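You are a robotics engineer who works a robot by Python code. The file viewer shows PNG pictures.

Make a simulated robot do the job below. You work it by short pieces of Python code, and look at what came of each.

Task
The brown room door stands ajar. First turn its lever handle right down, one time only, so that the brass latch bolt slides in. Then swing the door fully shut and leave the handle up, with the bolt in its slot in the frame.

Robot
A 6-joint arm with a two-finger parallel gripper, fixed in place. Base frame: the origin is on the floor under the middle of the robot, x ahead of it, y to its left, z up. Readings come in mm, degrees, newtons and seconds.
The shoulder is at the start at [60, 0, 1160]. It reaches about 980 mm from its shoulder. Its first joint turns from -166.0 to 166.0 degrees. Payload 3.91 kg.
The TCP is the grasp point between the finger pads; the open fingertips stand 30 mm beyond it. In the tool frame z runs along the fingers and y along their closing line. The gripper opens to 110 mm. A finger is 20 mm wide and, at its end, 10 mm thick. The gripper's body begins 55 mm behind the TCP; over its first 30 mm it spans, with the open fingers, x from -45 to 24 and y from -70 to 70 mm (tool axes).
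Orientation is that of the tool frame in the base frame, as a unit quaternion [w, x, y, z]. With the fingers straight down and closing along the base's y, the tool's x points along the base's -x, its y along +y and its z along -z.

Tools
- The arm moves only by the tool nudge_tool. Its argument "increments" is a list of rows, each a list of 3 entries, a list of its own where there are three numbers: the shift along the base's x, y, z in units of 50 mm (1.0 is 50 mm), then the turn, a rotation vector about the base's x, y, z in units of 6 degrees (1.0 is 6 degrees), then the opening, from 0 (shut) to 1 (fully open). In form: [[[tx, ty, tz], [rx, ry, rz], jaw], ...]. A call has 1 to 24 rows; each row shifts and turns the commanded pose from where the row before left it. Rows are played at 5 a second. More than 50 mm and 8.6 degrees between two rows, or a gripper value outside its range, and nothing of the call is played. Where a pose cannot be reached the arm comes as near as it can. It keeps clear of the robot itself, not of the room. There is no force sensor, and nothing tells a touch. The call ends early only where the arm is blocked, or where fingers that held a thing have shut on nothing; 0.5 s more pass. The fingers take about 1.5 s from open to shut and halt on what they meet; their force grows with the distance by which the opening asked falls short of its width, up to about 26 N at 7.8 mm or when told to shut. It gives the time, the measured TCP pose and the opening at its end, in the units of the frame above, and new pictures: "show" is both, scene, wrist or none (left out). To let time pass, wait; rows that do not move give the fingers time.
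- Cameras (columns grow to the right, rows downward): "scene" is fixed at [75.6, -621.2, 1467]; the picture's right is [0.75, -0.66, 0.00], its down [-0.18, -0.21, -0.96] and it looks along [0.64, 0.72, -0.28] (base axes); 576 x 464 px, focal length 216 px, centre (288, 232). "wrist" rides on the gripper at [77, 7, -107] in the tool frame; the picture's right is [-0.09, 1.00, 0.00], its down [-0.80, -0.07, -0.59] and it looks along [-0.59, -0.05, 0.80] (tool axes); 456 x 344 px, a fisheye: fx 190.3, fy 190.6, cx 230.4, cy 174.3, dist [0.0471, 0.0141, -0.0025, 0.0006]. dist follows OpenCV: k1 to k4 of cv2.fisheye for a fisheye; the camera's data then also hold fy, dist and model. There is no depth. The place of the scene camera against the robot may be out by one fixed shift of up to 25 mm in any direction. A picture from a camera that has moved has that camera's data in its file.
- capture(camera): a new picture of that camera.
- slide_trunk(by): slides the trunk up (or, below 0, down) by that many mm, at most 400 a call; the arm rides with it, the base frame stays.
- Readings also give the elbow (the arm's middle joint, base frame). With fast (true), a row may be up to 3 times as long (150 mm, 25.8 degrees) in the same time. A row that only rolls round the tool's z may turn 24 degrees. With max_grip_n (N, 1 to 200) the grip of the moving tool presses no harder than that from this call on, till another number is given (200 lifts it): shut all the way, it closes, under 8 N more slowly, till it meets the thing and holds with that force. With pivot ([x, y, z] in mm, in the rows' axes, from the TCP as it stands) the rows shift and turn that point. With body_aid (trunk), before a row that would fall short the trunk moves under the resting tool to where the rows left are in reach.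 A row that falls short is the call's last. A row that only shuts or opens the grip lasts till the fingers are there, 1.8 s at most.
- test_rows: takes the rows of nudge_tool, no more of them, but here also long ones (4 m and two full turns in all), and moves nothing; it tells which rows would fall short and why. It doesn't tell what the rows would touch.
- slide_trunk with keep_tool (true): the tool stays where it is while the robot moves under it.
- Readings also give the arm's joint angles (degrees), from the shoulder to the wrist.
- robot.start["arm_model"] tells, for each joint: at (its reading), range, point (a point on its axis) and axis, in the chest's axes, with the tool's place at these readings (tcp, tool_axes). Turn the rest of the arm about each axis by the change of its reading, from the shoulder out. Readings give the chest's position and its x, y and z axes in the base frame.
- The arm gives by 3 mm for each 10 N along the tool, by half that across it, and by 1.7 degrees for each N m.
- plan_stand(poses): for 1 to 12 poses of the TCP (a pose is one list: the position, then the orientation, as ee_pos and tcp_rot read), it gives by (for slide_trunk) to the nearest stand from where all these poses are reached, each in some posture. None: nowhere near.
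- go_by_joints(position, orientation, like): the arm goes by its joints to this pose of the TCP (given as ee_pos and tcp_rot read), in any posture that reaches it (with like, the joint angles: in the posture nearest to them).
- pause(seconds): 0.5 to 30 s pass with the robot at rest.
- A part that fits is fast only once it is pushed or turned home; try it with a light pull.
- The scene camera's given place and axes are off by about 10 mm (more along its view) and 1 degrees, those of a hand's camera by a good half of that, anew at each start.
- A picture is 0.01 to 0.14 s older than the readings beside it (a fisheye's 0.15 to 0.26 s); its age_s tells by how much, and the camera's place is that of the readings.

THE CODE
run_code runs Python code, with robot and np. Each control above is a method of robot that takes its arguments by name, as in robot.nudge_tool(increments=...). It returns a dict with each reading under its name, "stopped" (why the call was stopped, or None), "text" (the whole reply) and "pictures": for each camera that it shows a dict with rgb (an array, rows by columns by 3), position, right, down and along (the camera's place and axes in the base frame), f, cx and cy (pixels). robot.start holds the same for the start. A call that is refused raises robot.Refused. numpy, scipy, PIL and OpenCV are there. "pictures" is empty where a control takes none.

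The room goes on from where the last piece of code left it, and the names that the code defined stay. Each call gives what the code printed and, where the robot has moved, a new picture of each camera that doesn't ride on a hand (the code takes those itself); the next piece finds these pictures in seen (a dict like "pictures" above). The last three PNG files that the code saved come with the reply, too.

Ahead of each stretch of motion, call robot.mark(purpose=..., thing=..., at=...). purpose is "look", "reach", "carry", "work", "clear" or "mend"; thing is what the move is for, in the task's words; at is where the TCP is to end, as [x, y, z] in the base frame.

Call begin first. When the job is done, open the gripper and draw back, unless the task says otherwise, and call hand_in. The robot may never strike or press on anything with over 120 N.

Request:
begin()

```text
The code runs in /workdir/runs/start0.
clock: 0.0
ee_pos: [415.0, 328.5, 1261.0]
tcp_rot: [0.0, 0.0, 1.0, 0.0]
gripper_width: 109.9
joint angles: [-42.8, 12.0, 0.0, 95.8, 0.0, 72.2, 42.8]
elbow: [147.7, 83.0, 1545.5]
trunk travel left (down, up): [-585.0, 25.0]
chest position: [0.1, 0.3, 1159.7]
chest axes: [[1.0, 0.0003, -0.0001], [-0.0003, 1.0, -0.0001], [0.0001, 0.0001, 1.0]]
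at 0 s; pictures: scene
```

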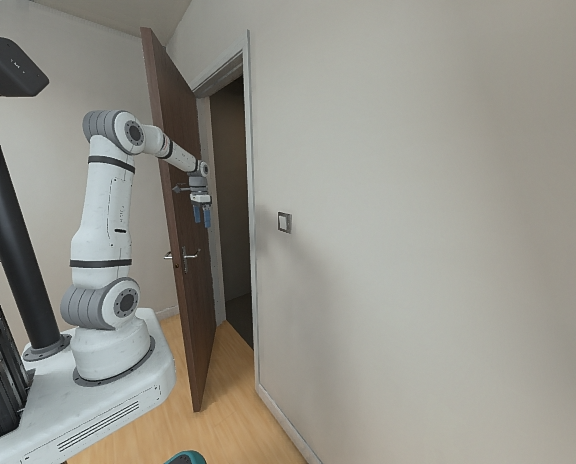

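```python
from PIL import Image
import cv2, pprint
s=robot.start
for k,v in s.items():
    if k not in('pictures',): print(k, v)
print(s['pictures'].keys())
sc=robot.capture(camera='scene')['pictures']['scene']
wr=robot.capture(camera='wrist')['pictures']['wrist']
for p in (sc,wr):
    print({k:v for k,v in p.items() if k!='rgb'})
Image.fromarray(sc['rgb']).crop((120,10,320,430)).resize((600,1260),Image.LANCZOS).save('sc.png')
Image.fromarray(wr['rgb']).resize((1368,1032),Image.LANCZOS).save('wr.png')
Image.fromarray(sc['rgb']).crop((150,225,220,290)).resize((980,910),Image.BICUBIC).save('sc2.png')
```

```text
stopped None
text clock: 0.0
ee_pos: [415.0, 328.5, 1261.0]
tcp_rot: [0.0, 0.0, 1.0, 0.0]
gripper_width: 109.9
joint angles: [-42.8, 12.0, 0.0, 95.8, 0.0, 72.2, 42.8]
elbow: [147.7, 83.0, 1545.5]
trunk travel left (down, up): [-585.0, 25.0]
chest position: [0.1, 0.3, 1159.7]
chest axes: [[1.0, 0.0003, -0.0001], [-0.0003, 1.0, -0.0001], [0.0001, 0.0001, 1.0]]
clock 0.0
ee_pos [415.0, 328.5, 1261.0]
tcp_rot [0.0, 0.0, 1.0, 0.0]
gripper_width 109.9
joint angles [-42.8, 12.0, 0.0, 95.8, 0.0, 72.2, 42.8]
elbow [147.7, 83.0, 1545.5]
trunk travel left (down, up) [-585.0, 25.0]
chest position [0.1, 0.3, 1159.7]
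chest axes [[1.0, 0.0003, -0.0001], [-0.0003, 1.0, -0.0001], [0.0001, 0.0001, 1.0]]
arm_model {'at': [-42.82, 12.0, 0.0, 95.78, 0.0, 72.22, 42.79], 'range': [[-164.0, 164.0], [-84.0, 118.0], [0.0, 0.0], [2.0, 147.0], [-164.0, 164.0], [-115.0, 115.0], [-172.0, 172.0]], 'point': [[59.9, -0.1, -159.8], [59.9, -0.1, 0.2], [78.2, 16.9, 117.5], [148.0, 81.5, 383.6], [239.2, 166.0, 383.4], [414.9, 328.9, 306.7], [414.9, 328.9, 236.7]], 'axis': [[0.0001, 0.0001, -1.0], [-0.6797, 0.7335, 0.0], [0.0, 0.0, 0.0], [-0.6797, 0.7335, 0.0], [0.6985, 0.6472, -0.3052], [-0.6797, 0.7335, -0.0001], [0.0001, 0.0, -1.0]], 'slides': [False, False, False, False, False, False, False], 'tcp': [414.9, 328.9, 101.7], 'tool_axes': [[-1.0, -0.0004, -0.0001], [-0.0004, 1.0, 0.0], [0.0001, 0.0, -1.0]]}
dict_keys(['scene', 'wrist'])
{'position': array([  75.6, -621.2, 1467. ]), 'right': array([ 0.7485, -0.6631,  0.    ]), 'down': array([-0.1827, -0.2062, -0.9613]), 'along': array([ 0.6375,  0.7195, -0.2755]), 'f': 215.8, 'cx': 288.0, 'cy': 232.0, 'age_s': 0.099}
{'position': array([ 337.5,  335.2, 1367. ]), 'right': array([8.750e-02, 9.962e-01, 6.000e-04]), 'down': array([ 0.8003, -0.0707,  0.5954]), 'along': array([ 0.5932, -0.0516, -0.8034]), 'f': 190.3, 'cx': 230.4, 'cy': 174.3, 'fy': 190.6, 'dist': array([ 0.0471,  0.0141, -0.0025,  0.0006]), 'model': 'fisheye', 'age_s': 0.2}
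at 0 s; pictures: sc.png, wr.png, sc2.png
```

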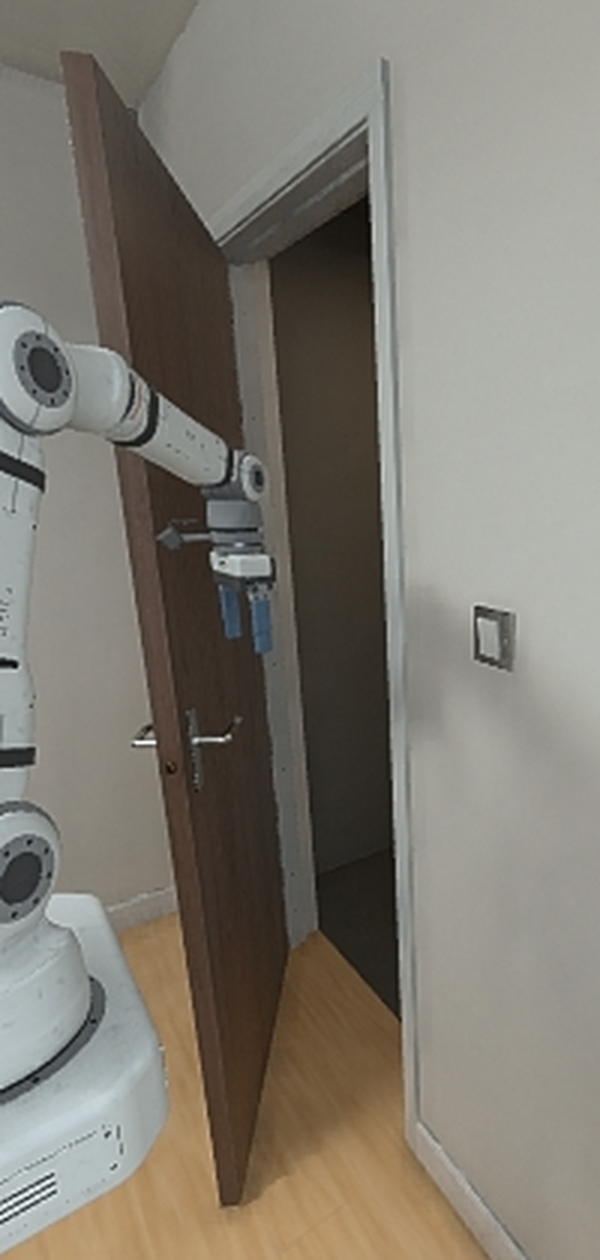

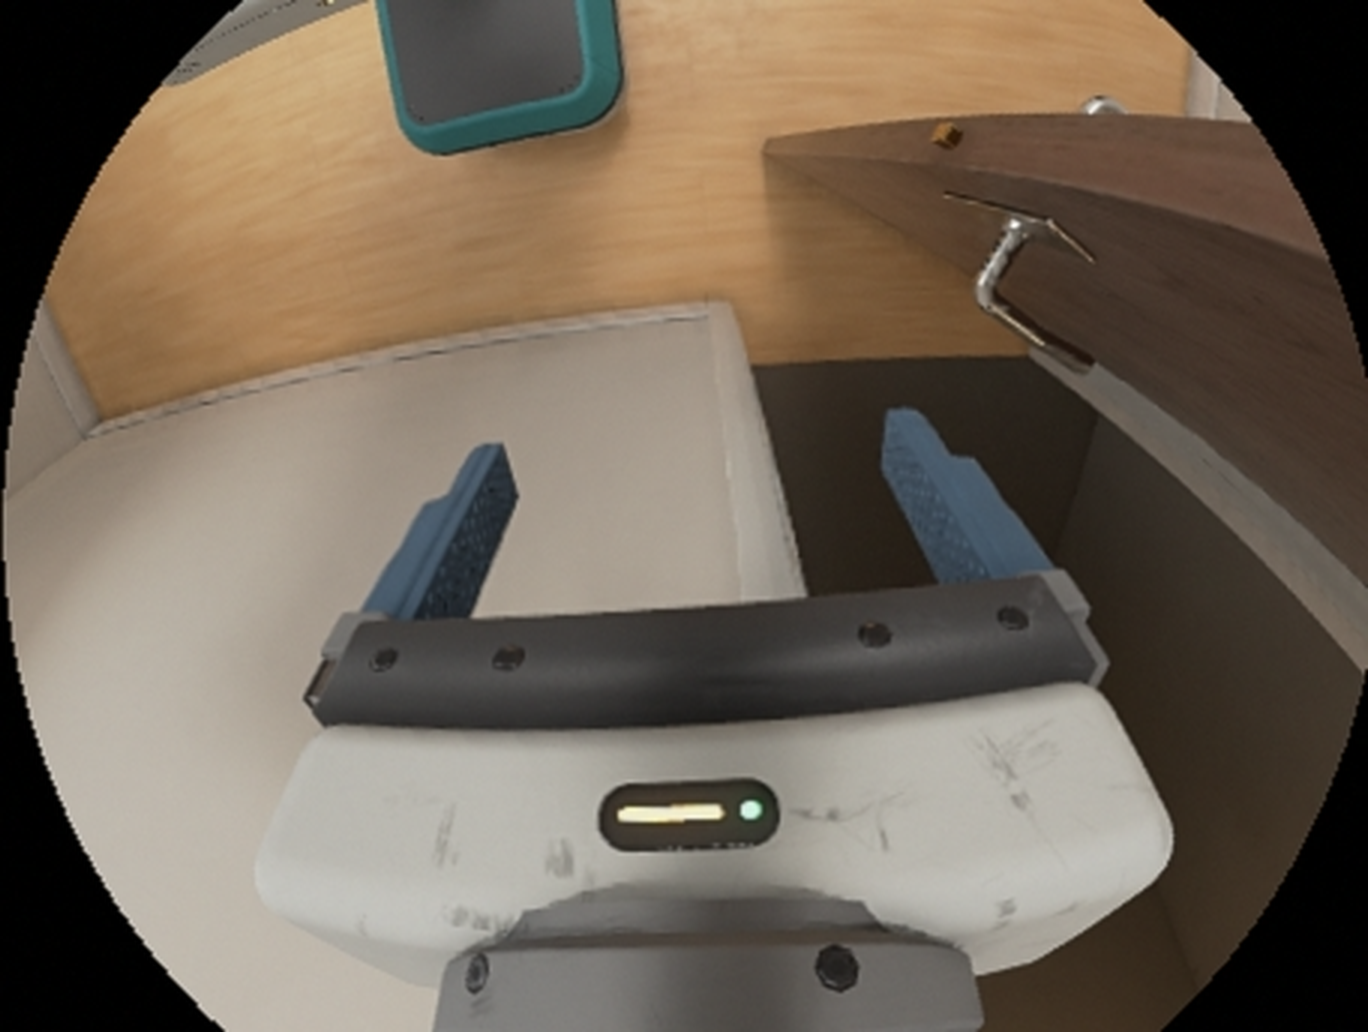

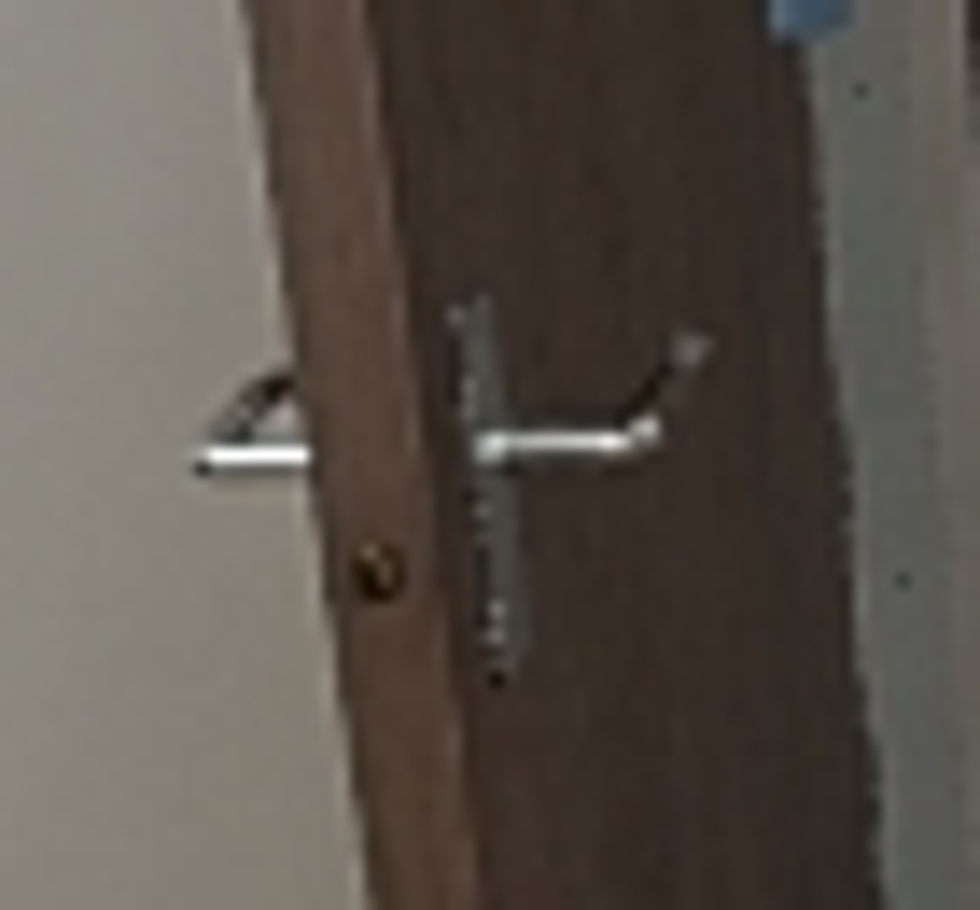

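```python
from PIL import ImageDraw
from scipy.spatial.transform import Rotation as Rot
from scipy.optimize import least_squares
np.set_printoptions(precision=2,suppress=True)
def axes(c): return np.array([c['right'],c['down'],c['along']]).T
def ray(c,u,v):
    if c.get('model')=='fisheye':
        x=(u-c['cx'])/c['f']; y=(v-c['cy'])/c['fy']; rd=np.hypot(x,y); th=rd; k=c['dist']
        for i in range(40):
            th=rd/(1+k[0]*th**2+k[1]*th**4+k[2]*th**6+k[3]*th**8)
        d=np.array([np.sin(th)*x/rd,np.sin(th)*y/rd,np.cos(th)])
    else:
        d=np.array([(u-c['cx'])/c['f'],(v-c['cy'])/c['f'],1])
    d=axes(c)@d
    return d/np.linalg.norm(d)
def proj(c,P):
    d=axes(c).T@(np.array(P,float)-c['position'])
    if c.get('model')=='fisheye':
        r=np.hypot(d[0],d[1]); th=np.arctan2(r,d[2]); k=c['dist']
        rd=th*(1+k[0]*th**2+k[1]*th**4+k[2]*th**6+k[3]*th**8)
        return np.array([c['cx']+c['f']*rd*d[0]/r,c['cy']+c['fy']*rd*d[1]/r])
    return np.array([c['cx']+c['f']*d[0]/d[2],c['cy']+c['f']*d[1]/d[2]])
def onz(c,u,v,z=0):
    d=ray(c,u,v); return c['position']+d*(z-c['position'][2])/d[2]
def tri(obs):
    A=np.zeros((3,3));b=np.zeros(3)
    for c,u,v in obs:
        d=ray(c,u,v);M=np.eye(3)-np.outer(d,d);A+=M;b+=M@c['position']
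    P=np.linalg.solve(A,b)
    return P,[proj(c,P)-[u,v] for c,u,v in obs]
def crop(c,box,k,name,gain=1,step=10,pts=None):
    im=np.clip(255*(c['rgb']/255.)**(1/gain),0,255).astype(np.uint8)
    I=Image.fromarray(im).crop(box).resize(((box[2]-box[0])*k,(box[3]-box[1])*k),Image.BICUBIC)
    D=ImageDraw.Draw(I)
    for x in range((box[0]//step+1)*step,box[2],step):
        X=(x-box[0])*k; D.line([X,0,X,8],fill='yellow'); D.text((X+2,8),str(x),fill='yellow')
        for y in range((box[1]//step+1)*step,box[3],step):
            Y=(y-box[1])*k; D.rectangle([X-0.5,Y-0.5,X+0.5,Y+0.5],fill='yellow')
    for y in range((box[1]//step+1)*step,box[3],step):
        Y=(y-box[1])*k; D.line([0,Y,8,Y],fill='yellow'); D.text((10,Y-4),str(y),fill='yellow')
    if pts is not None:
        for P in pts:
            u,v=proj(c,P); X=(u-box[0])*k;Y=(v-box[1])*k; D.ellipse([X-1.5,Y-1.5,X+1.5,Y+1.5],fill='lime')
    I.save(name)
crop(sc,(170,290,280,425),8,'a.png',1.4)
crop(wr,(230,20,400,150),7,'b.png',1.4)
crop(sc,(130,15,270,115),8,'c.png',1.4)
for n,uv in dict(dl=(194,412),dr=(200.5,411.5),hinge=(216.5,327),jambfar=(226,320),casing=(256,389),sk=(322,464),th=(254,351)).items(): print(n,onz(sc,*uv))
for n,uv in dict(dl=(765/3,140/3),dr=(763/3,153/3),casing=(725/3,302/3),sk=(105/3,420/3),sk2=(400/3,345/3),th=(752/3,365/3),th2=(1028/3,355/3)).items(): print(n,onz(wr,*uv))
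print('bolt',tri([(sc,150+377/14,225+570/14),(wr,946/3,135/3)]))
print('elbow',tri([(sc,150+640/14,225+440/14),(wr,985/3,295/3)]))
print('root',tri([(sc,150+487/14,225+447/14),(wr,1018/3,228/3)]))
print('tip',tri([(sc,150+693/14,225+347/14),(wr,1085/3,368/3)]))
print('elbow2',tri([(sc,150+208/14,225+460/14),(wr,1098/3,103/3)]))
```

```text
dl [292.21 517.66   0.  ]
dr [324.   493.41   0.  ]
hinge [ 724.55 1160.21    0.  ]
jambfar [ 840.31 1193.97    0.  ]
casing [667.88 383.73   0.  ]
sk [ 702.11 -180.36    0.  ]
th [838.28 672.21   0.  ]
dl [324.9  499.13   0.  ]
dr [353.81 493.14   0.  ]
casing [698.05 385.79   0.  ]
sk [  699.94 -1823.23     0.  ]
sk2 [ 697.89 -467.25    0.  ]
th [866.42 443.84   0.  ]
th2 [ 860.95 1211.81    0.  ]
bolt (array([ 323.94,  491.7 , 1004.92]), [array([ 1.4 , -0.08]), array([ 1.11, -3.16])])
elbow (array([ 424.65,  518.03, 1020.23]), [array([ 0.77, -0.21]), array([ 0.55, -1.9 ])])
root (array([ 377.06,  534.77, 1025.1 ]), [array([ 1.33, -0.18]), array([ 1.12, -3.18])])
tip (array([ 477.29,  610.52, 1018.96]), [array([ 0.51, -0.17]), array([ 0.37, -1.24])])
elbow2 (array([ 293.99,  586.51, 1024.79]), [array([1.42, 0.15]), array([ 1.63, -3.06])])
at 0 s; pictures: a.png, b.png, c.png
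```

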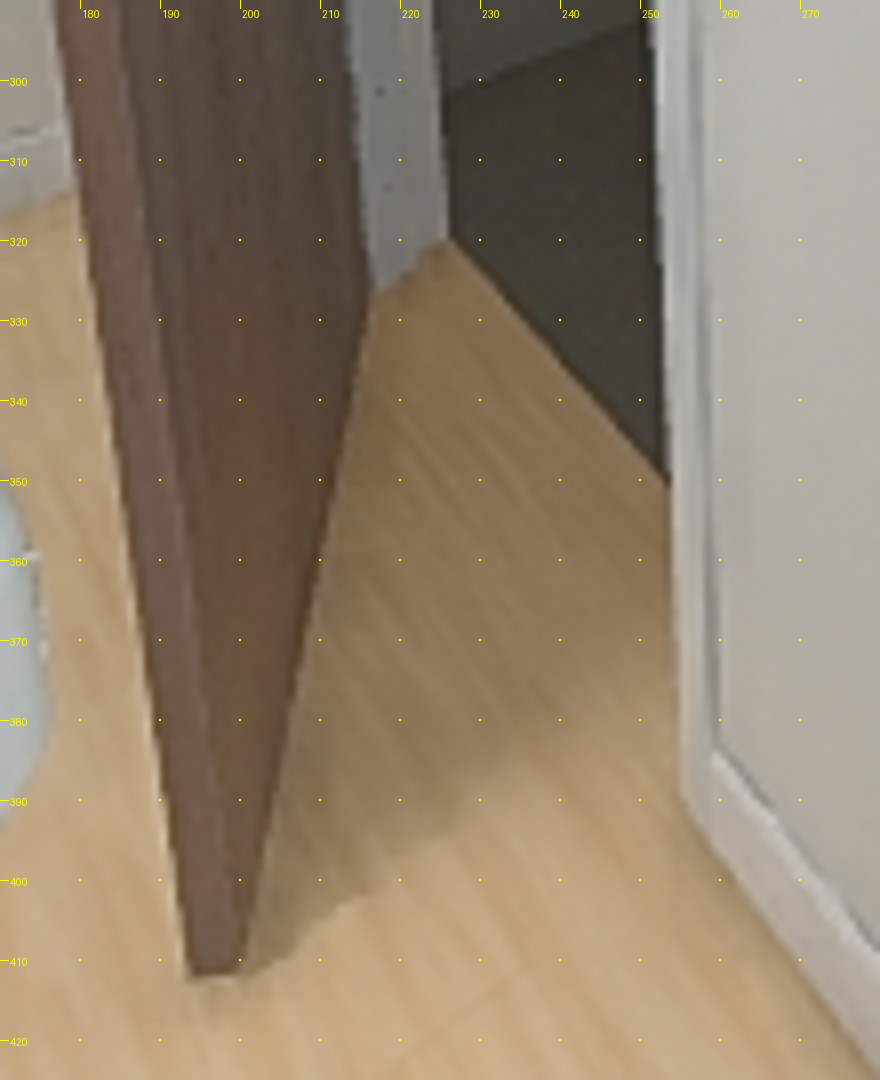

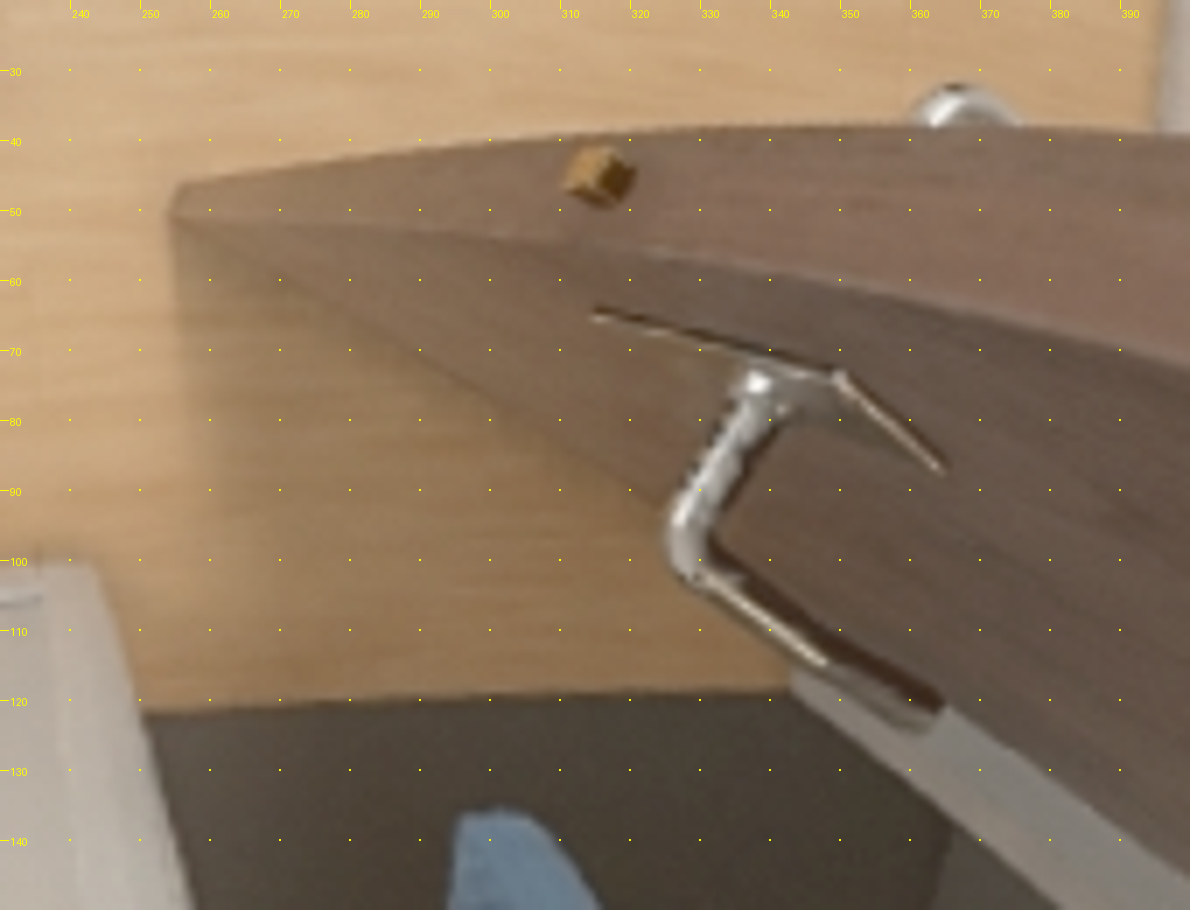

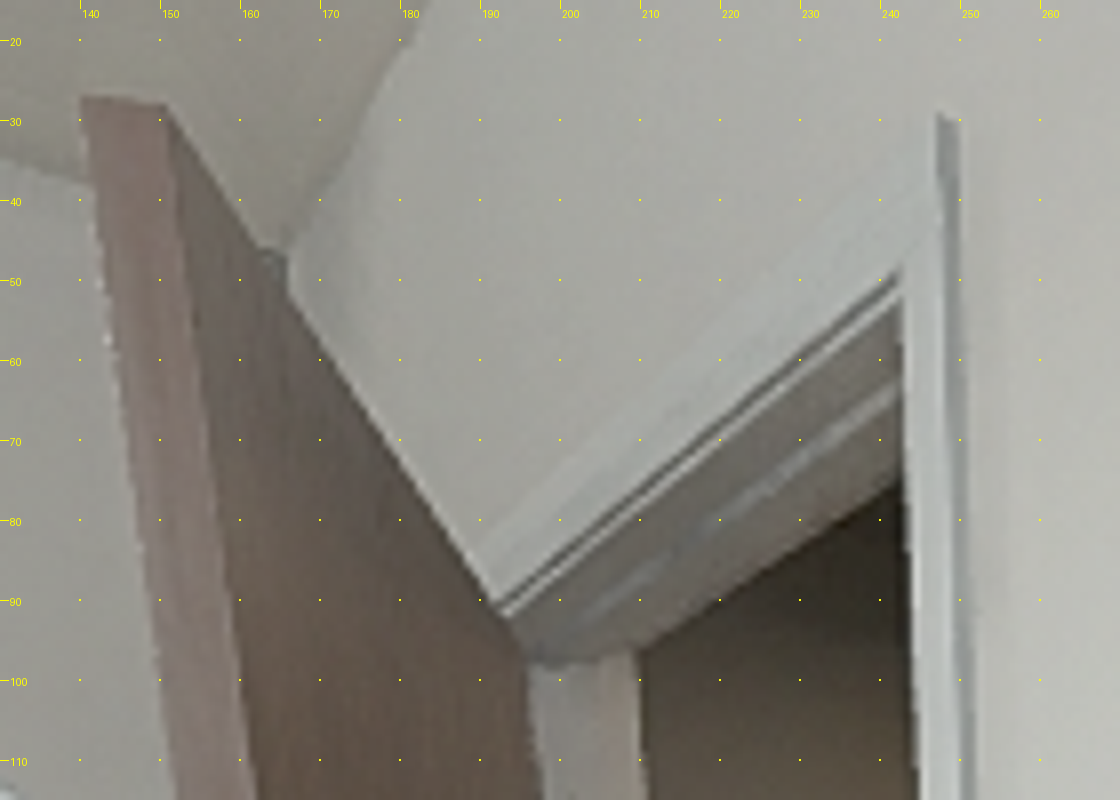

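```python
from scipy.spatial.transform import Slerp
from scipy.interpolate import CubicSpline
am=s['arm_model']
def q2R(q): return Rot.from_quat([q[1],q[2],q[3],q[0]])
def R2q(R): q=R.as_quat(); return [q[3],q[0],q[1],q[2]]
chest=np.array(s['chest position'])
def fk(j):
    R=np.eye(3);t=np.zeros(3);pts=[]
    for i in range(7):
        p=np.array(am['point'][i]);a=np.array(am['axis'][i])
        pts.append(R@p+t+chest)
        if np.linalg.norm(a)<.5: continue
        Ri=Rot.from_rotvec(a/np.linalg.norm(a)*np.radians(j[i]-am['at'][i])).as_matrix()
        t=R@(p-Ri@p)+t;R=R@Ri
    return R@np.array(am['tcp'])+t+chest,Rot.from_matrix(R@np.array(am['tool_axes']).T),pts
def ik(P,R,j0):
    def f(j):
        p,r,_=fk(j);return np.r_[p-P,200*(r*R.inv()).as_rotvec(),j[2],1e-3*(j-j0)]
    return least_squares(f,np.array(j0,float)).x
def toolR(yaw,side,pitch=0):
    a=np.radians(yaw);z=np.array([np.cos(a),-np.sin(a),0]);u=np.array([np.sin(a),np.cos(a),0])
    x=side*u;R=Rot.from_matrix(np.array([x,np.cross(z,x),z]).T)
    return Rot.from_rotvec(u*np.radians(pitch))*R
def mkrows(P0,R0,poses):
    rows=[]
    for P,R,g in poses:
        rows.append([list(map(float,(P-P0)/50)),list(map(float,np.degrees((R*R0.inv()).as_rotvec())/6)),float(g)]);P0,R0=P,R
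    return rows
P0=np.array(s['ee_pos']);R0=q2R(s['tcp_rot'])
for side in (-1,1):
  for yaw in (29.5,20):
    R1=toolR(yaw,side)
    W=np.array([P0,[290,385,1205],[215,510,1115],[210,630,1050],[245,695,1025]])
    cs=CubicSpline(np.linspace(0,1,5),W);sl=Slerp([0,1],Rot.concatenate([R0,R1]))
    N=20
    poses=[(cs(t),sl(t),1) for t in np.linspace(0,1,N+1)[1:]]+[(np.array([288,672,1025.]),R1,1),(np.array([330,650,1025.]),R1,1)]
    print(side,yaw,np.degrees((R1*R0.inv()).magnitude()))
    j=np.array(s['joint angles'])
    for i,(P,R,g) in enumerate(poses):
        j=ik(P,R,j)
        if i%3==0: print(i,j,fk(j)[2][3],fk(j)[2][5])
    print(robot.test_rows(increments=mkrows(P0,R0,poses))['text'])
```

```text
-1 29.5 104.70179335831968
0 [-47.21  10.17  -0.    99.17  -4.73  72.    46.36] [ 133.22   79.27 1546.94] [ 378.87  344.77 1460.2 ]
3 [-62.91  12.21   0.   103.68 -17.13  73.81  59.61] [ 115.33  108.35 1542.86] [ 274.4   419.47 1415.36]
6 [-76.61  24.34  -0.    98.16 -25.58  80.    69.24] [ 106.15  194.05 1508.77] [ 183.08  517.43 1341.84]
9 [-84.98  41.68   0.    82.6  -32.41  90.8   70.06] [  85.74  293.27 1433.52] [ 114.3   619.08 1256.37]
12 [-88.8   60.45   0.    59.23 -41.94 104.6   61.2 ] [  67.67  366.7  1324.35] [  74.72  706.85 1174.02]
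15 [-89.99  84.46   0.    20.65 -60.28 119.38  37.12] [  60.09  401.97 1160.91] [  60.07  769.06 1100.94]
18 [-90.32  92.99  -0.    11.22 -77.3  115.3   20.92] [  57.77  397.67 1101.31] [  55.62  765.63 1047.06]
21 [-83.04 101.27  -0.    -2.41 -86.34 112.25   9.57] [ 106.66  382.27 1044.72] [ 151.59  750.96 1025.  ]
would fall short: row 16, 17, 18, 19 (row 16: joint 5 at its end (1 is at the shoulder); short by 15.0 mm and 4.0 degrees; another posture of the arm reaches the last pose; with body_aid the robot looks for a place from which the rows are in reach)
-1 20 109.20747972534417
0 [-47.28   9.98  -0.    99.41  -4.9   71.57  46.14] [ 132.27   78.43 1547.29] [ 377.55  344.14 1460.18]
3 [-63.33  11.5   -0.   104.67 -18.27  72.28  59.25] [ 112.41  104.53 1544.33] [ 268.91  416.24 1415.09]
6 [-77.44  23.26  -0.   100.02 -27.99  77.62  69.1 ] [ 101.86  188.24 1512.47] [ 173.55  510.48 1341.09]
9 [-86.09  40.13  -0.    85.77 -35.87  87.29  70.01] [  79.52  286.21 1441.39] [ 101.38  607.4  1255.1 ]
12 [-90.03  57.7   -0.    65.22 -45.82  99.    61.66] [  59.8   358.46 1341.74] [  59.54  689.65 1172.43]
15 [-91.21  75.09  -0.    40.68 -60.42 108.64  44.84] [  51.62  396.35 1226.35] [  44.14  745.93 1099.51]
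18 [-90.92  93.43   0.    11.22 -79.67 111.23  20.05] [  53.62  397.16 1098.25] [  47.62  764.66 1041.17]
21 [-83.86  78.02  -0.    46.91 -81.95 101.32  35.72] [ 102.68  397.03 1205.96] [ 137.37  720.13 1025.  ]
would fall short: row 20 (row 20: the arm is stretched; short by 13.0 mm and 5.0 degrees; another posture of the arm reaches the last pose; with body_aid the robot looks for a place from which the rows are in reach)
1 29.5 138.26328750180193
0 [-45.94   7.12   0.   103.07  -1.77  64.85  51.14] [ 120.52   62.71 1552.13] [ 371.08  321.74 1460.03]
3 [-61.51   0.9   -0.   118.14 -18.58  46.33  90.95] [  81.     38.89 1559.25] [ 244.03  339.41 1412.76]
6 [-79.44   9.63   0.   121.18 -49.9   44.56 147.49] [  79.06  102.58 1547.93] [ 134.83  402.22 1334.73]
9 [-90.35  27.73  -0.   110.74 -64.89  58.44 183.74] [  58.63  219.75 1496.37] [  56.9   493.37 1244.43]
12 [-93.85  46.9    0.    90.41 -67.67  75.91 199.37] [  38.63  317.34 1405.64] [  19.84  595.38 1159.3 ]
15 [-93.24  66.11  -0.    62.13 -69.63  94.33 204.5 ] [  38.46  380.61 1287.35] [  20.65  694.1  1087.95]
18 [-90.8   93.62   0.    11.22 -80.15 112.54 193.13] [  54.45  396.97 1096.97] [  49.22  764.29 1038.71]
21 [-83.04 101.28   0.    -2.44 -86.34 112.25 189.55] [ 106.65  382.24 1044.62] [ 151.57  750.94 1025.  ]
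would fall short: row 9, 10, 11, 12, 13, 14, 15, 16, 17, 18, 19, 20 (row 9: joint 6 at its end (1 is at the shoulder); short by 5.0 mm and 1.0 degrees; another posture of the arm reaches the last pose; with body_aid the robot looks for a place from which the rows are in reach)
1 20 132.1450705584822
0 [-45.73   7.11   0.   103.06  -1.25  64.85  50.4 ] [ 120.74   62.48 1552.13] [ 372.25  320.59 1460.07]
3 [-60.56   0.47   0.   118.52 -15.97  45.03  87.22] [  80.16   35.92 1559.57] [ 248.21  333.8  1413.34]
6 [-78.33   8.24  -0.   122.72 -49.76  40.26 145.24] [  79.13   92.97 1550.34] [ 140.57  390.91 1336.32]
9 [-89.75  25.6    0.   113.97 -68.85  53.06 185.12] [  60.88  207.11 1504.29] [  62.    475.79 1247.08]
12 [-93.82  44.08  -0.    95.76 -72.69  69.74 202.09] [  39.62  304.92 1420.96] [  21.74  571.82 1162.53]
15 [-93.7   61.85   0.    71.1  -74.04  86.74 208.45] [  36.07  369.94 1315.28] [  16.86  665.86 1090.76]
18 [-91.54  81.69  -0.    36.7  -78.73 103.76 206.13] [  49.26  401.31 1180.34] [  39.99  744.66 1037.62]
21 [-83.86  78.02  -0.    46.92 -81.95 101.32 215.73] [ 102.68  397.03 1206.  ] [ 137.36  720.11 1025.  ]
would fall short: row 9, 10, 11, 12, 13, 14, 15, 16, 17, 18, 19, 20 (row 9: joint 6 at its end (1 is at the shoulder); short by 5.0 mm and 1.0 degrees; another posture of the arm reaches the last pose; with body_aid the robot looks for a place from which the rows are in reach)
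at 0 s; pictures: scene
```

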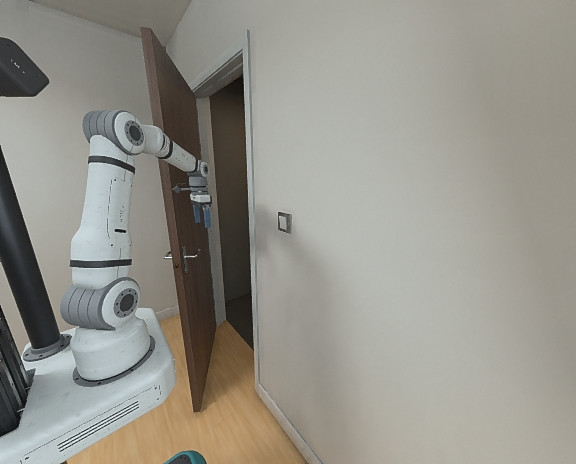

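```python
def body_pts(g=1):
    w=55*g+12
    L=[[x,y,z,0] for x in(-10,10) for y in(-w,w,-w+12,w-12) for z in(30,0,-30)]
    L+=[[x,y,z,0] for x in(-48,30) for y in(-85,0,85) for z in(-55,-90,-120)]
    L+=[[77,7,-107,30],[0,0,-150,48],[0,0,-205,60]]
    return np.array(L,float)
def clear(P,R,j,E,H,g=1):
    B=body_pts(g);X=P+R.apply(B[:,:3]);r=B[:,3]
    pts=fk(j)[2]
    arm=[pts[3]+(pts[5]-pts[3])*t for t in np.linspace(0,1,8)]+[pts[1]+(pts[3]-pts[1])*t for t in np.linspace(0,1,8)]
    X=np.vstack([X,arm]);r=np.r_[r,[70]*16]
    d=H-E;t=np.clip((X[:,:2]-E)@d/(d@d),0,1)
    D=np.linalg.norm(X[:,:2]-E-t[:,None]*d,axis=1)-r-20
    return D[:len(B)].min().round(),D[len(B):].min().round()
R1=toolR(12,-1)
W=np.array([P0,[275,345,1215],[190,450,1140],[185,590,1070],[250,678,1025]])
cs=CubicSpline(np.linspace(0,1,5),W);sl=Slerp([0,1],Rot.concatenate([R0,R1]))
N=16
poses=[(cs(t),sl(t),1) for t in np.linspace(0,1,N+1)[1:]]+[(np.array([292,669,1025.]),R1,1),(np.array([335,660,1025.]),R1,1)]
j=np.array(s['joint angles'])
for i,(P,R,g) in enumerate(poses):
    j=ik(P,R,j)
    print(i,P,j,clear(P,R,j,np.array([320,500.]),np.array([715,1180.])))
print(robot.test_rows(increments=mkrows(P0,R0,poses))['text'])
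print(np.array([[np.linalg.norm(r[0])*50,np.linalg.norm(r[1])*6] for r in mkrows(P0,R0,poses)]).max(0))
```

```text
0 [ 376.69  321.86 1254.27] [-48.14   8.04  -0.   102.21  -6.3   70.62  46.49] (np.float64(67.0), np.float64(77.0))
1 [ 340.23  322.87 1243.97] [-54.61   5.89   0.   107.06 -12.48  69.99  51.62] (np.float64(60.0), np.float64(56.0))
2 [ 306.16  330.82 1230.68] [-61.75   5.69   0.   110.36 -18.23  70.33  57.47] (np.float64(32.0), np.float64(47.0))
3 [ 275.  345. 1215.] [-68.95   7.52  -0.   111.95 -23.27  71.58  63.22] (np.float64(39.0), np.float64(54.0))
4 [ 247.28  364.72 1197.5 ] [-75.61  11.21   0.   111.75 -27.53  73.58  68.1 ] (np.float64(55.0), np.float64(74.0))
5 [ 223.52  389.26 1178.78] [-81.32  16.4    0.   109.75 -31.15  76.18  71.59] (np.float64(83.0), np.float64(102.0))
6 [ 204.25  417.92 1159.42] [-85.88  22.63  -0.   106.06 -34.45  79.33  73.43] (np.float64(92.0), np.float64(134.0))
7 [ 190.  450. 1140.] [-89.3   29.48  -0.   100.85 -37.76  82.96  73.56] (np.float64(97.0), np.float64(164.0))
8 [ 181.16  484.66 1121.06] [-91.67  36.65  -0.    94.33 -41.38  86.95  72.03] (np.float64(91.0), np.float64(185.0))
9 [ 177.58  520.54 1102.91] [-93.17  43.88  -0.    86.84 -45.52  91.05  68.99] (np.float64(78.0), np.float64(197.0))
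10 [ 178.96  556.15 1085.8 ] [-93.97  51.01  -0.    78.72 -50.33  94.96  64.62] (np.float64(78.0), np.float64(204.0))
11 [ 185.  590. 1070.] [-94.2   57.9    0.    70.36 -55.87  98.32  59.12] (np.float64(90.0), np.float64(206.0))
12 [ 195.42  620.6  1055.76] [-93.95  64.37  -0.    62.23 -62.09 100.77  52.83] (np.float64(100.0), np.float64(204.0))
13 [ 209.92  646.46 1043.34] [-93.3   70.11   0.    55.07 -68.78 101.97  46.32] (np.float64(105.0), np.float64(198.0))
14 [ 228.21  666.09 1033.  ] [-92.26  74.63  -0.    50.04 -75.64 101.78  40.52] (np.float64(105.0), np.float64(190.0))
15 [ 250.  678. 1025.] [-90.83  77.28   0.    48.57 -82.39 100.36  36.53] (np.float64(98.0), np.float64(177.0))
16 [ 292.  669. 1025.] [-87.46  75.66  -0.    52.21 -84.15  97.45  38.24] (np.float64(57.0), np.float64(149.0))
17 [ 335.  660. 1025.] [-83.94  74.63  -0.    54.54 -86.23  94.59  39.31] (np.float64(16.0), np.float64(116.0))
every row is in reach
[43.93  7.08]
at 0 s; pictures: scene
```

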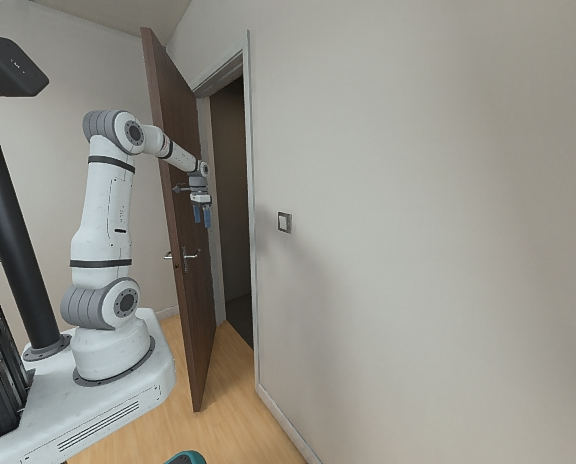

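```python
W=np.array([P0,[272,333,1215],[188,445,1140],[185,590,1070],[250,678,1025]])
cs=CubicSpline(np.linspace(0,1,5),W)
poses=[(cs(t),sl(t),max(0.6,1-0.8*t)) for t in np.linspace(0,1,N+1)[1:]]
print(robot.test_rows(increments=mkrows(P0,R0,poses))['text'])
cur=[P0,R0]
views=[wr];log=[]
def go(ps,**kw):
    r=robot.nudge_tool(increments=mkrows(cur[0],cur[1],ps),**kw)
    cur[0],cur[1]=ps[-1][0],ps[-1][1]
    print(r['text']);print('stopped',r['stopped'],'err',np.array(r['ee_pos'])-cur[0],np.degrees((q2R(r['tcp_rot'])*cur[1].inv()).as_rotvec()))
    log.append(r);return r
def snap(name='wr.png'):
    w=robot.capture(camera='wrist')['pictures']['wrist'];views.append(w)
    crop(w,(0,0,456,344),3,name,1.3,step=20);return w
robot.mark(purpose='reach',thing='lever handle',at=[335,660,1025])
r=go(poses[:9])
w1=snap()
```

```text
every row is in reach
clock: 2.3
ee_pos: [180.5, 482.0, 1121.3]
tcp_rot: [0.282, -0.282, 0.849, -0.348]
gripper_width: 66.3
joint angles: [-91.6, 36.3, 0.0, 95.0, -41.4, 86.8, 72.2]
elbow: [54.3, 266.4, 1459.3]
joints allow a turn about the tool's z of: [100.0, -240.0]
trunk travel left (down, up): [-585.0, 25.0]
chest position: [0.6, -0.4, 1158.5]
chest axes: [[1.0, 0.0003, -0.0001], [-0.0003, 1.0, 0.0005], [0.0001, -0.0005, 1.0]]
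stopped None err [0.81 0.54 0.24] [-0.07 -0.07  0.09]
at 2 s; pictures: scene, wr.png
```

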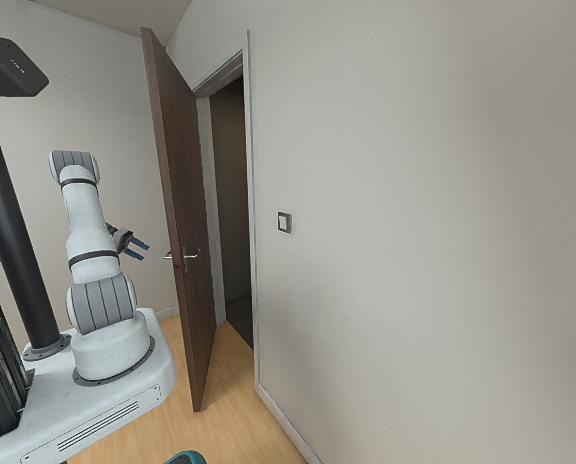

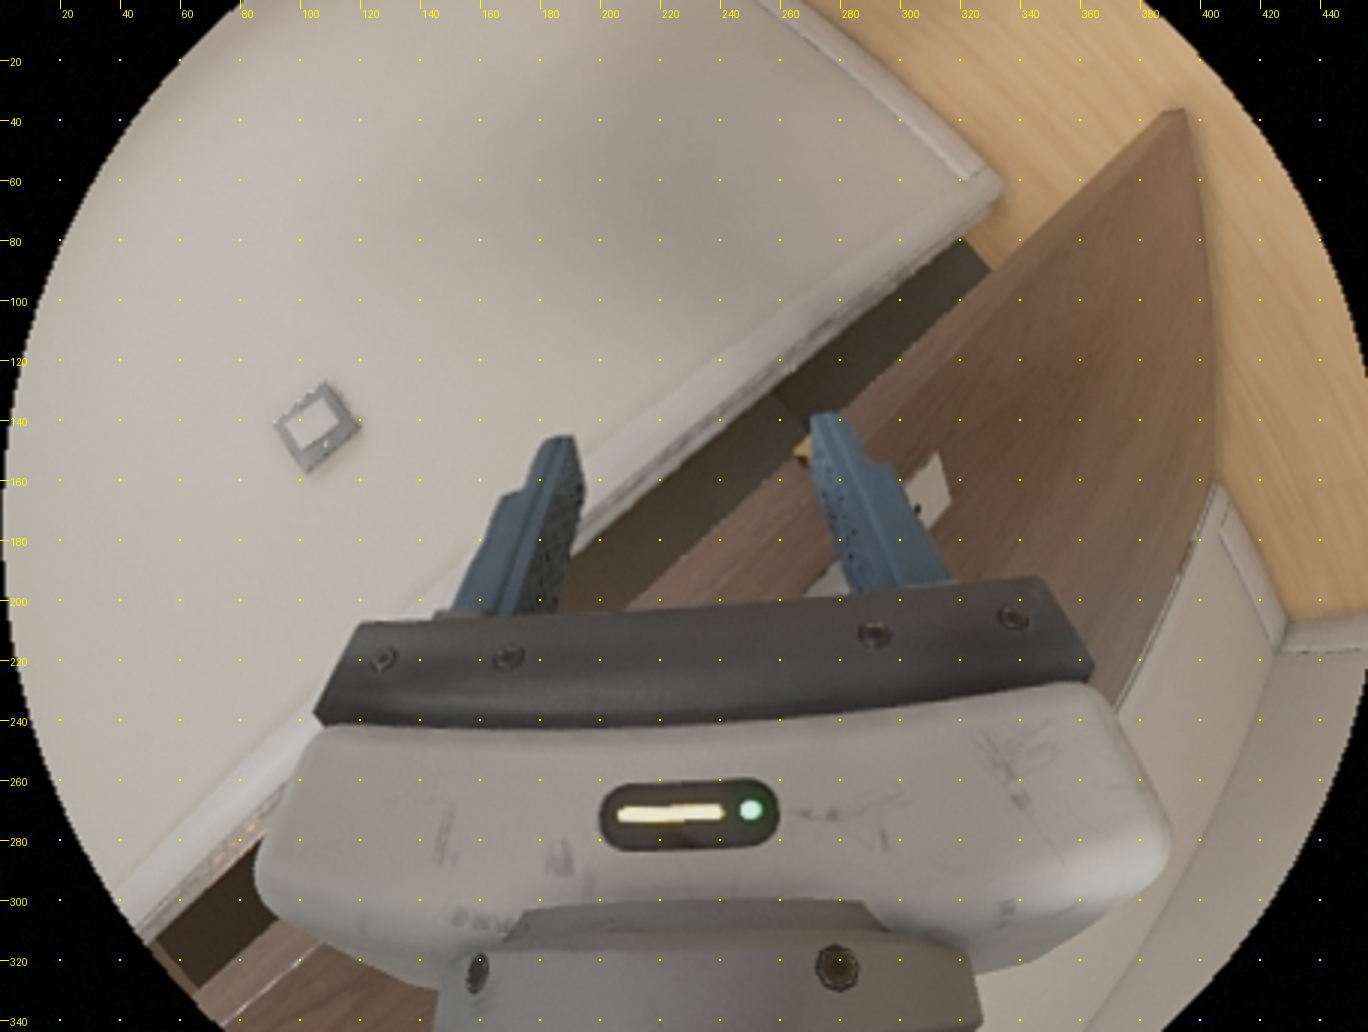

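```python
sc1=seen['scene']
r=go(poses[9:13])
w2=snap()
```

```text
clock: 3.6
ee_pos: [196.7, 621.6, 1055.6]
tcp_rot: [0.38, -0.382, 0.695, -0.475]
gripper_width: 66.3
joint angles: [-93.7, 64.7, 0.0, 61.5, -61.9, 101.2, 52.4]
elbow: [36.1, 378.8, 1299.1]
joints allow a turn about the tool's z of: [120.0, -220.0]
trunk travel left (down, up): [-585.0, 25.0]
chest position: [0.1, 1.6, 1159.4]
chest axes: [[1.0, 0.0003, 0.0], [-0.0003, 1.0, -0.0002], [0.0, 0.0002, 1.0]]
stopped None err [ 0.98  0.59 -0.16] [-0.16  0.16 -0.4 ]
at 4 s; pictures: scene, wr.png
```

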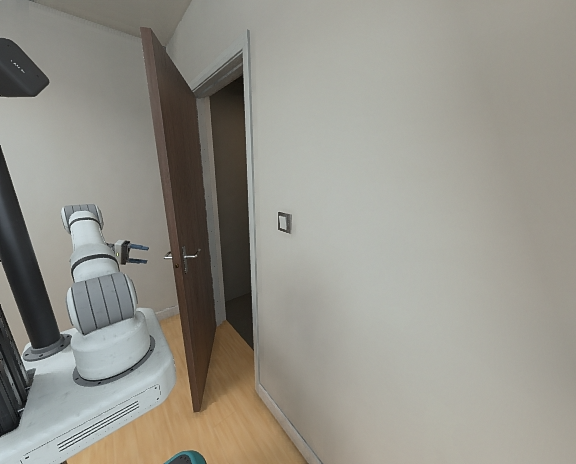

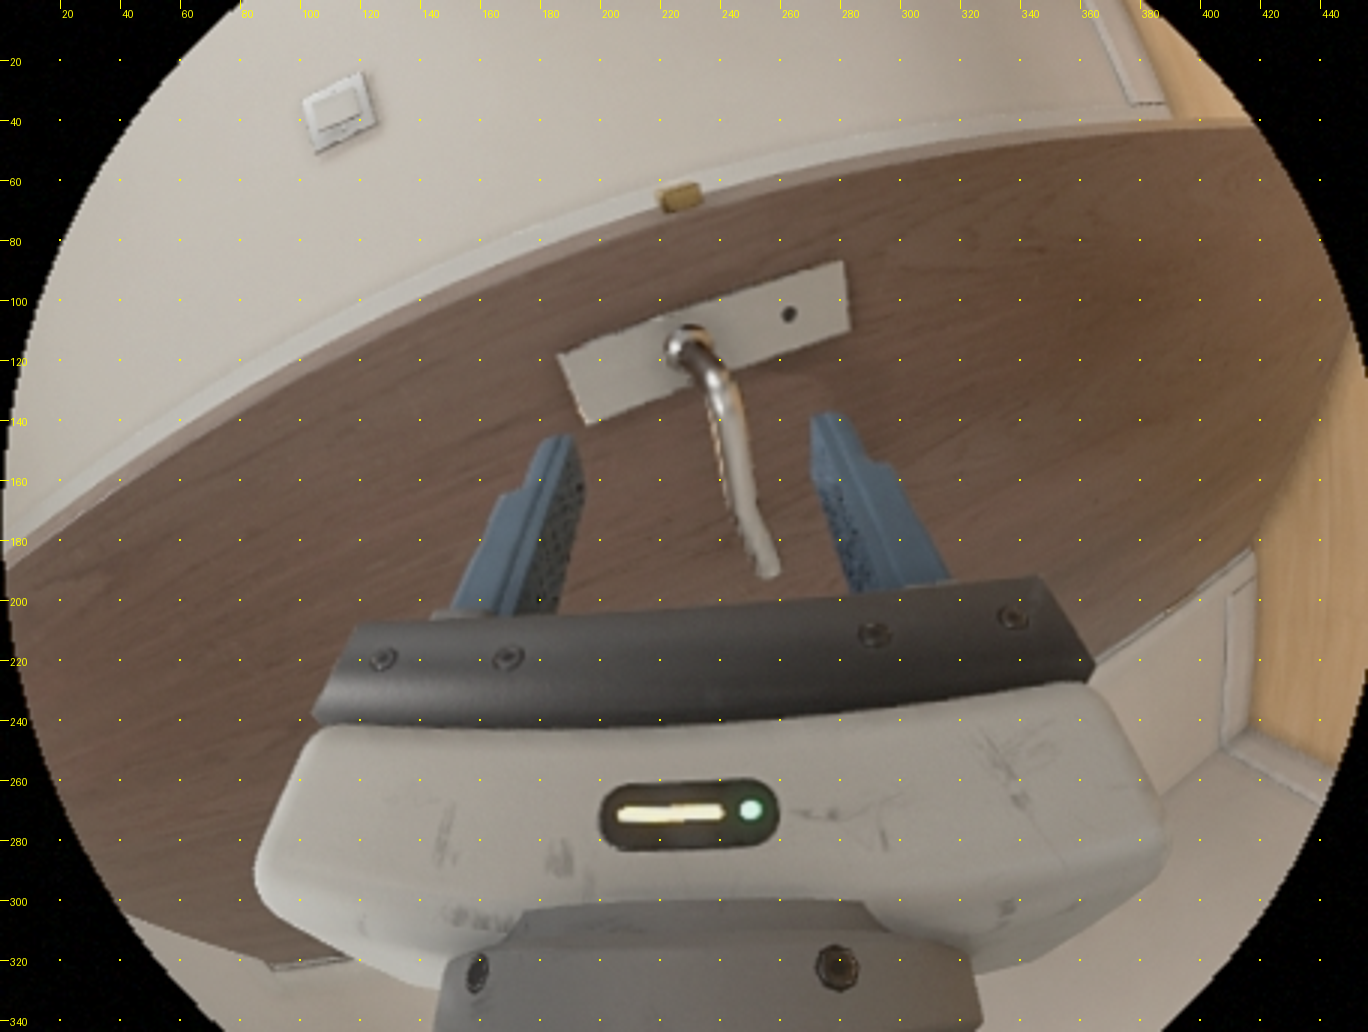

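```python
sc2=seen['scene']
crop(w2,(175,50,295,200),8,'a.png',1.3)
crop(w1,(250,125,330,210),12,'b.png',1.3)
crop(sc2,(115,230,210,285),14,'c.png',1.3,step=5)
print(tri([(w1,936/3,452/3),(w2,843/3,261/3)]))
print(tri([(w1,951/3,500/3),(w2,851/3,329/3)]))
print(tri([(sc,165.5,258),(w2,722/3,390/3),(wr,366,36)]))
print(tri([(sc,284.5,222.5),(w1,317/3,427/3),(w2,340/3,112/3)]))
print(onz(w1,1218/3,482/3),onz(w2,1253/3,548/3))
```

```text
(array([335.08, 553.62, 929.93]), [array([-0.45,  1.65]), array([ 1.22, -1.71])])
(array([351.69, 587.24, 930.54]), [array([-0.33,  1.39]), array([ 1.01, -1.43])])
(array([ 297.35,  594.78, 1019.05]), [array([1.25, 0.39]), array([-0.12, -2.  ]), array([ 3.19, -2.23])])
(array([ 702.2 ,  112.92, 1243.07]), [array([-0.38, -1.53]), array([-0.13,  0.42]), array([ 1.83, -1.65])])
[ 696.23 1190.67    0.  ] [ 710.56 1182.25    0.  ]
at 4 s; pictures: a.png, b.png, c.png
```

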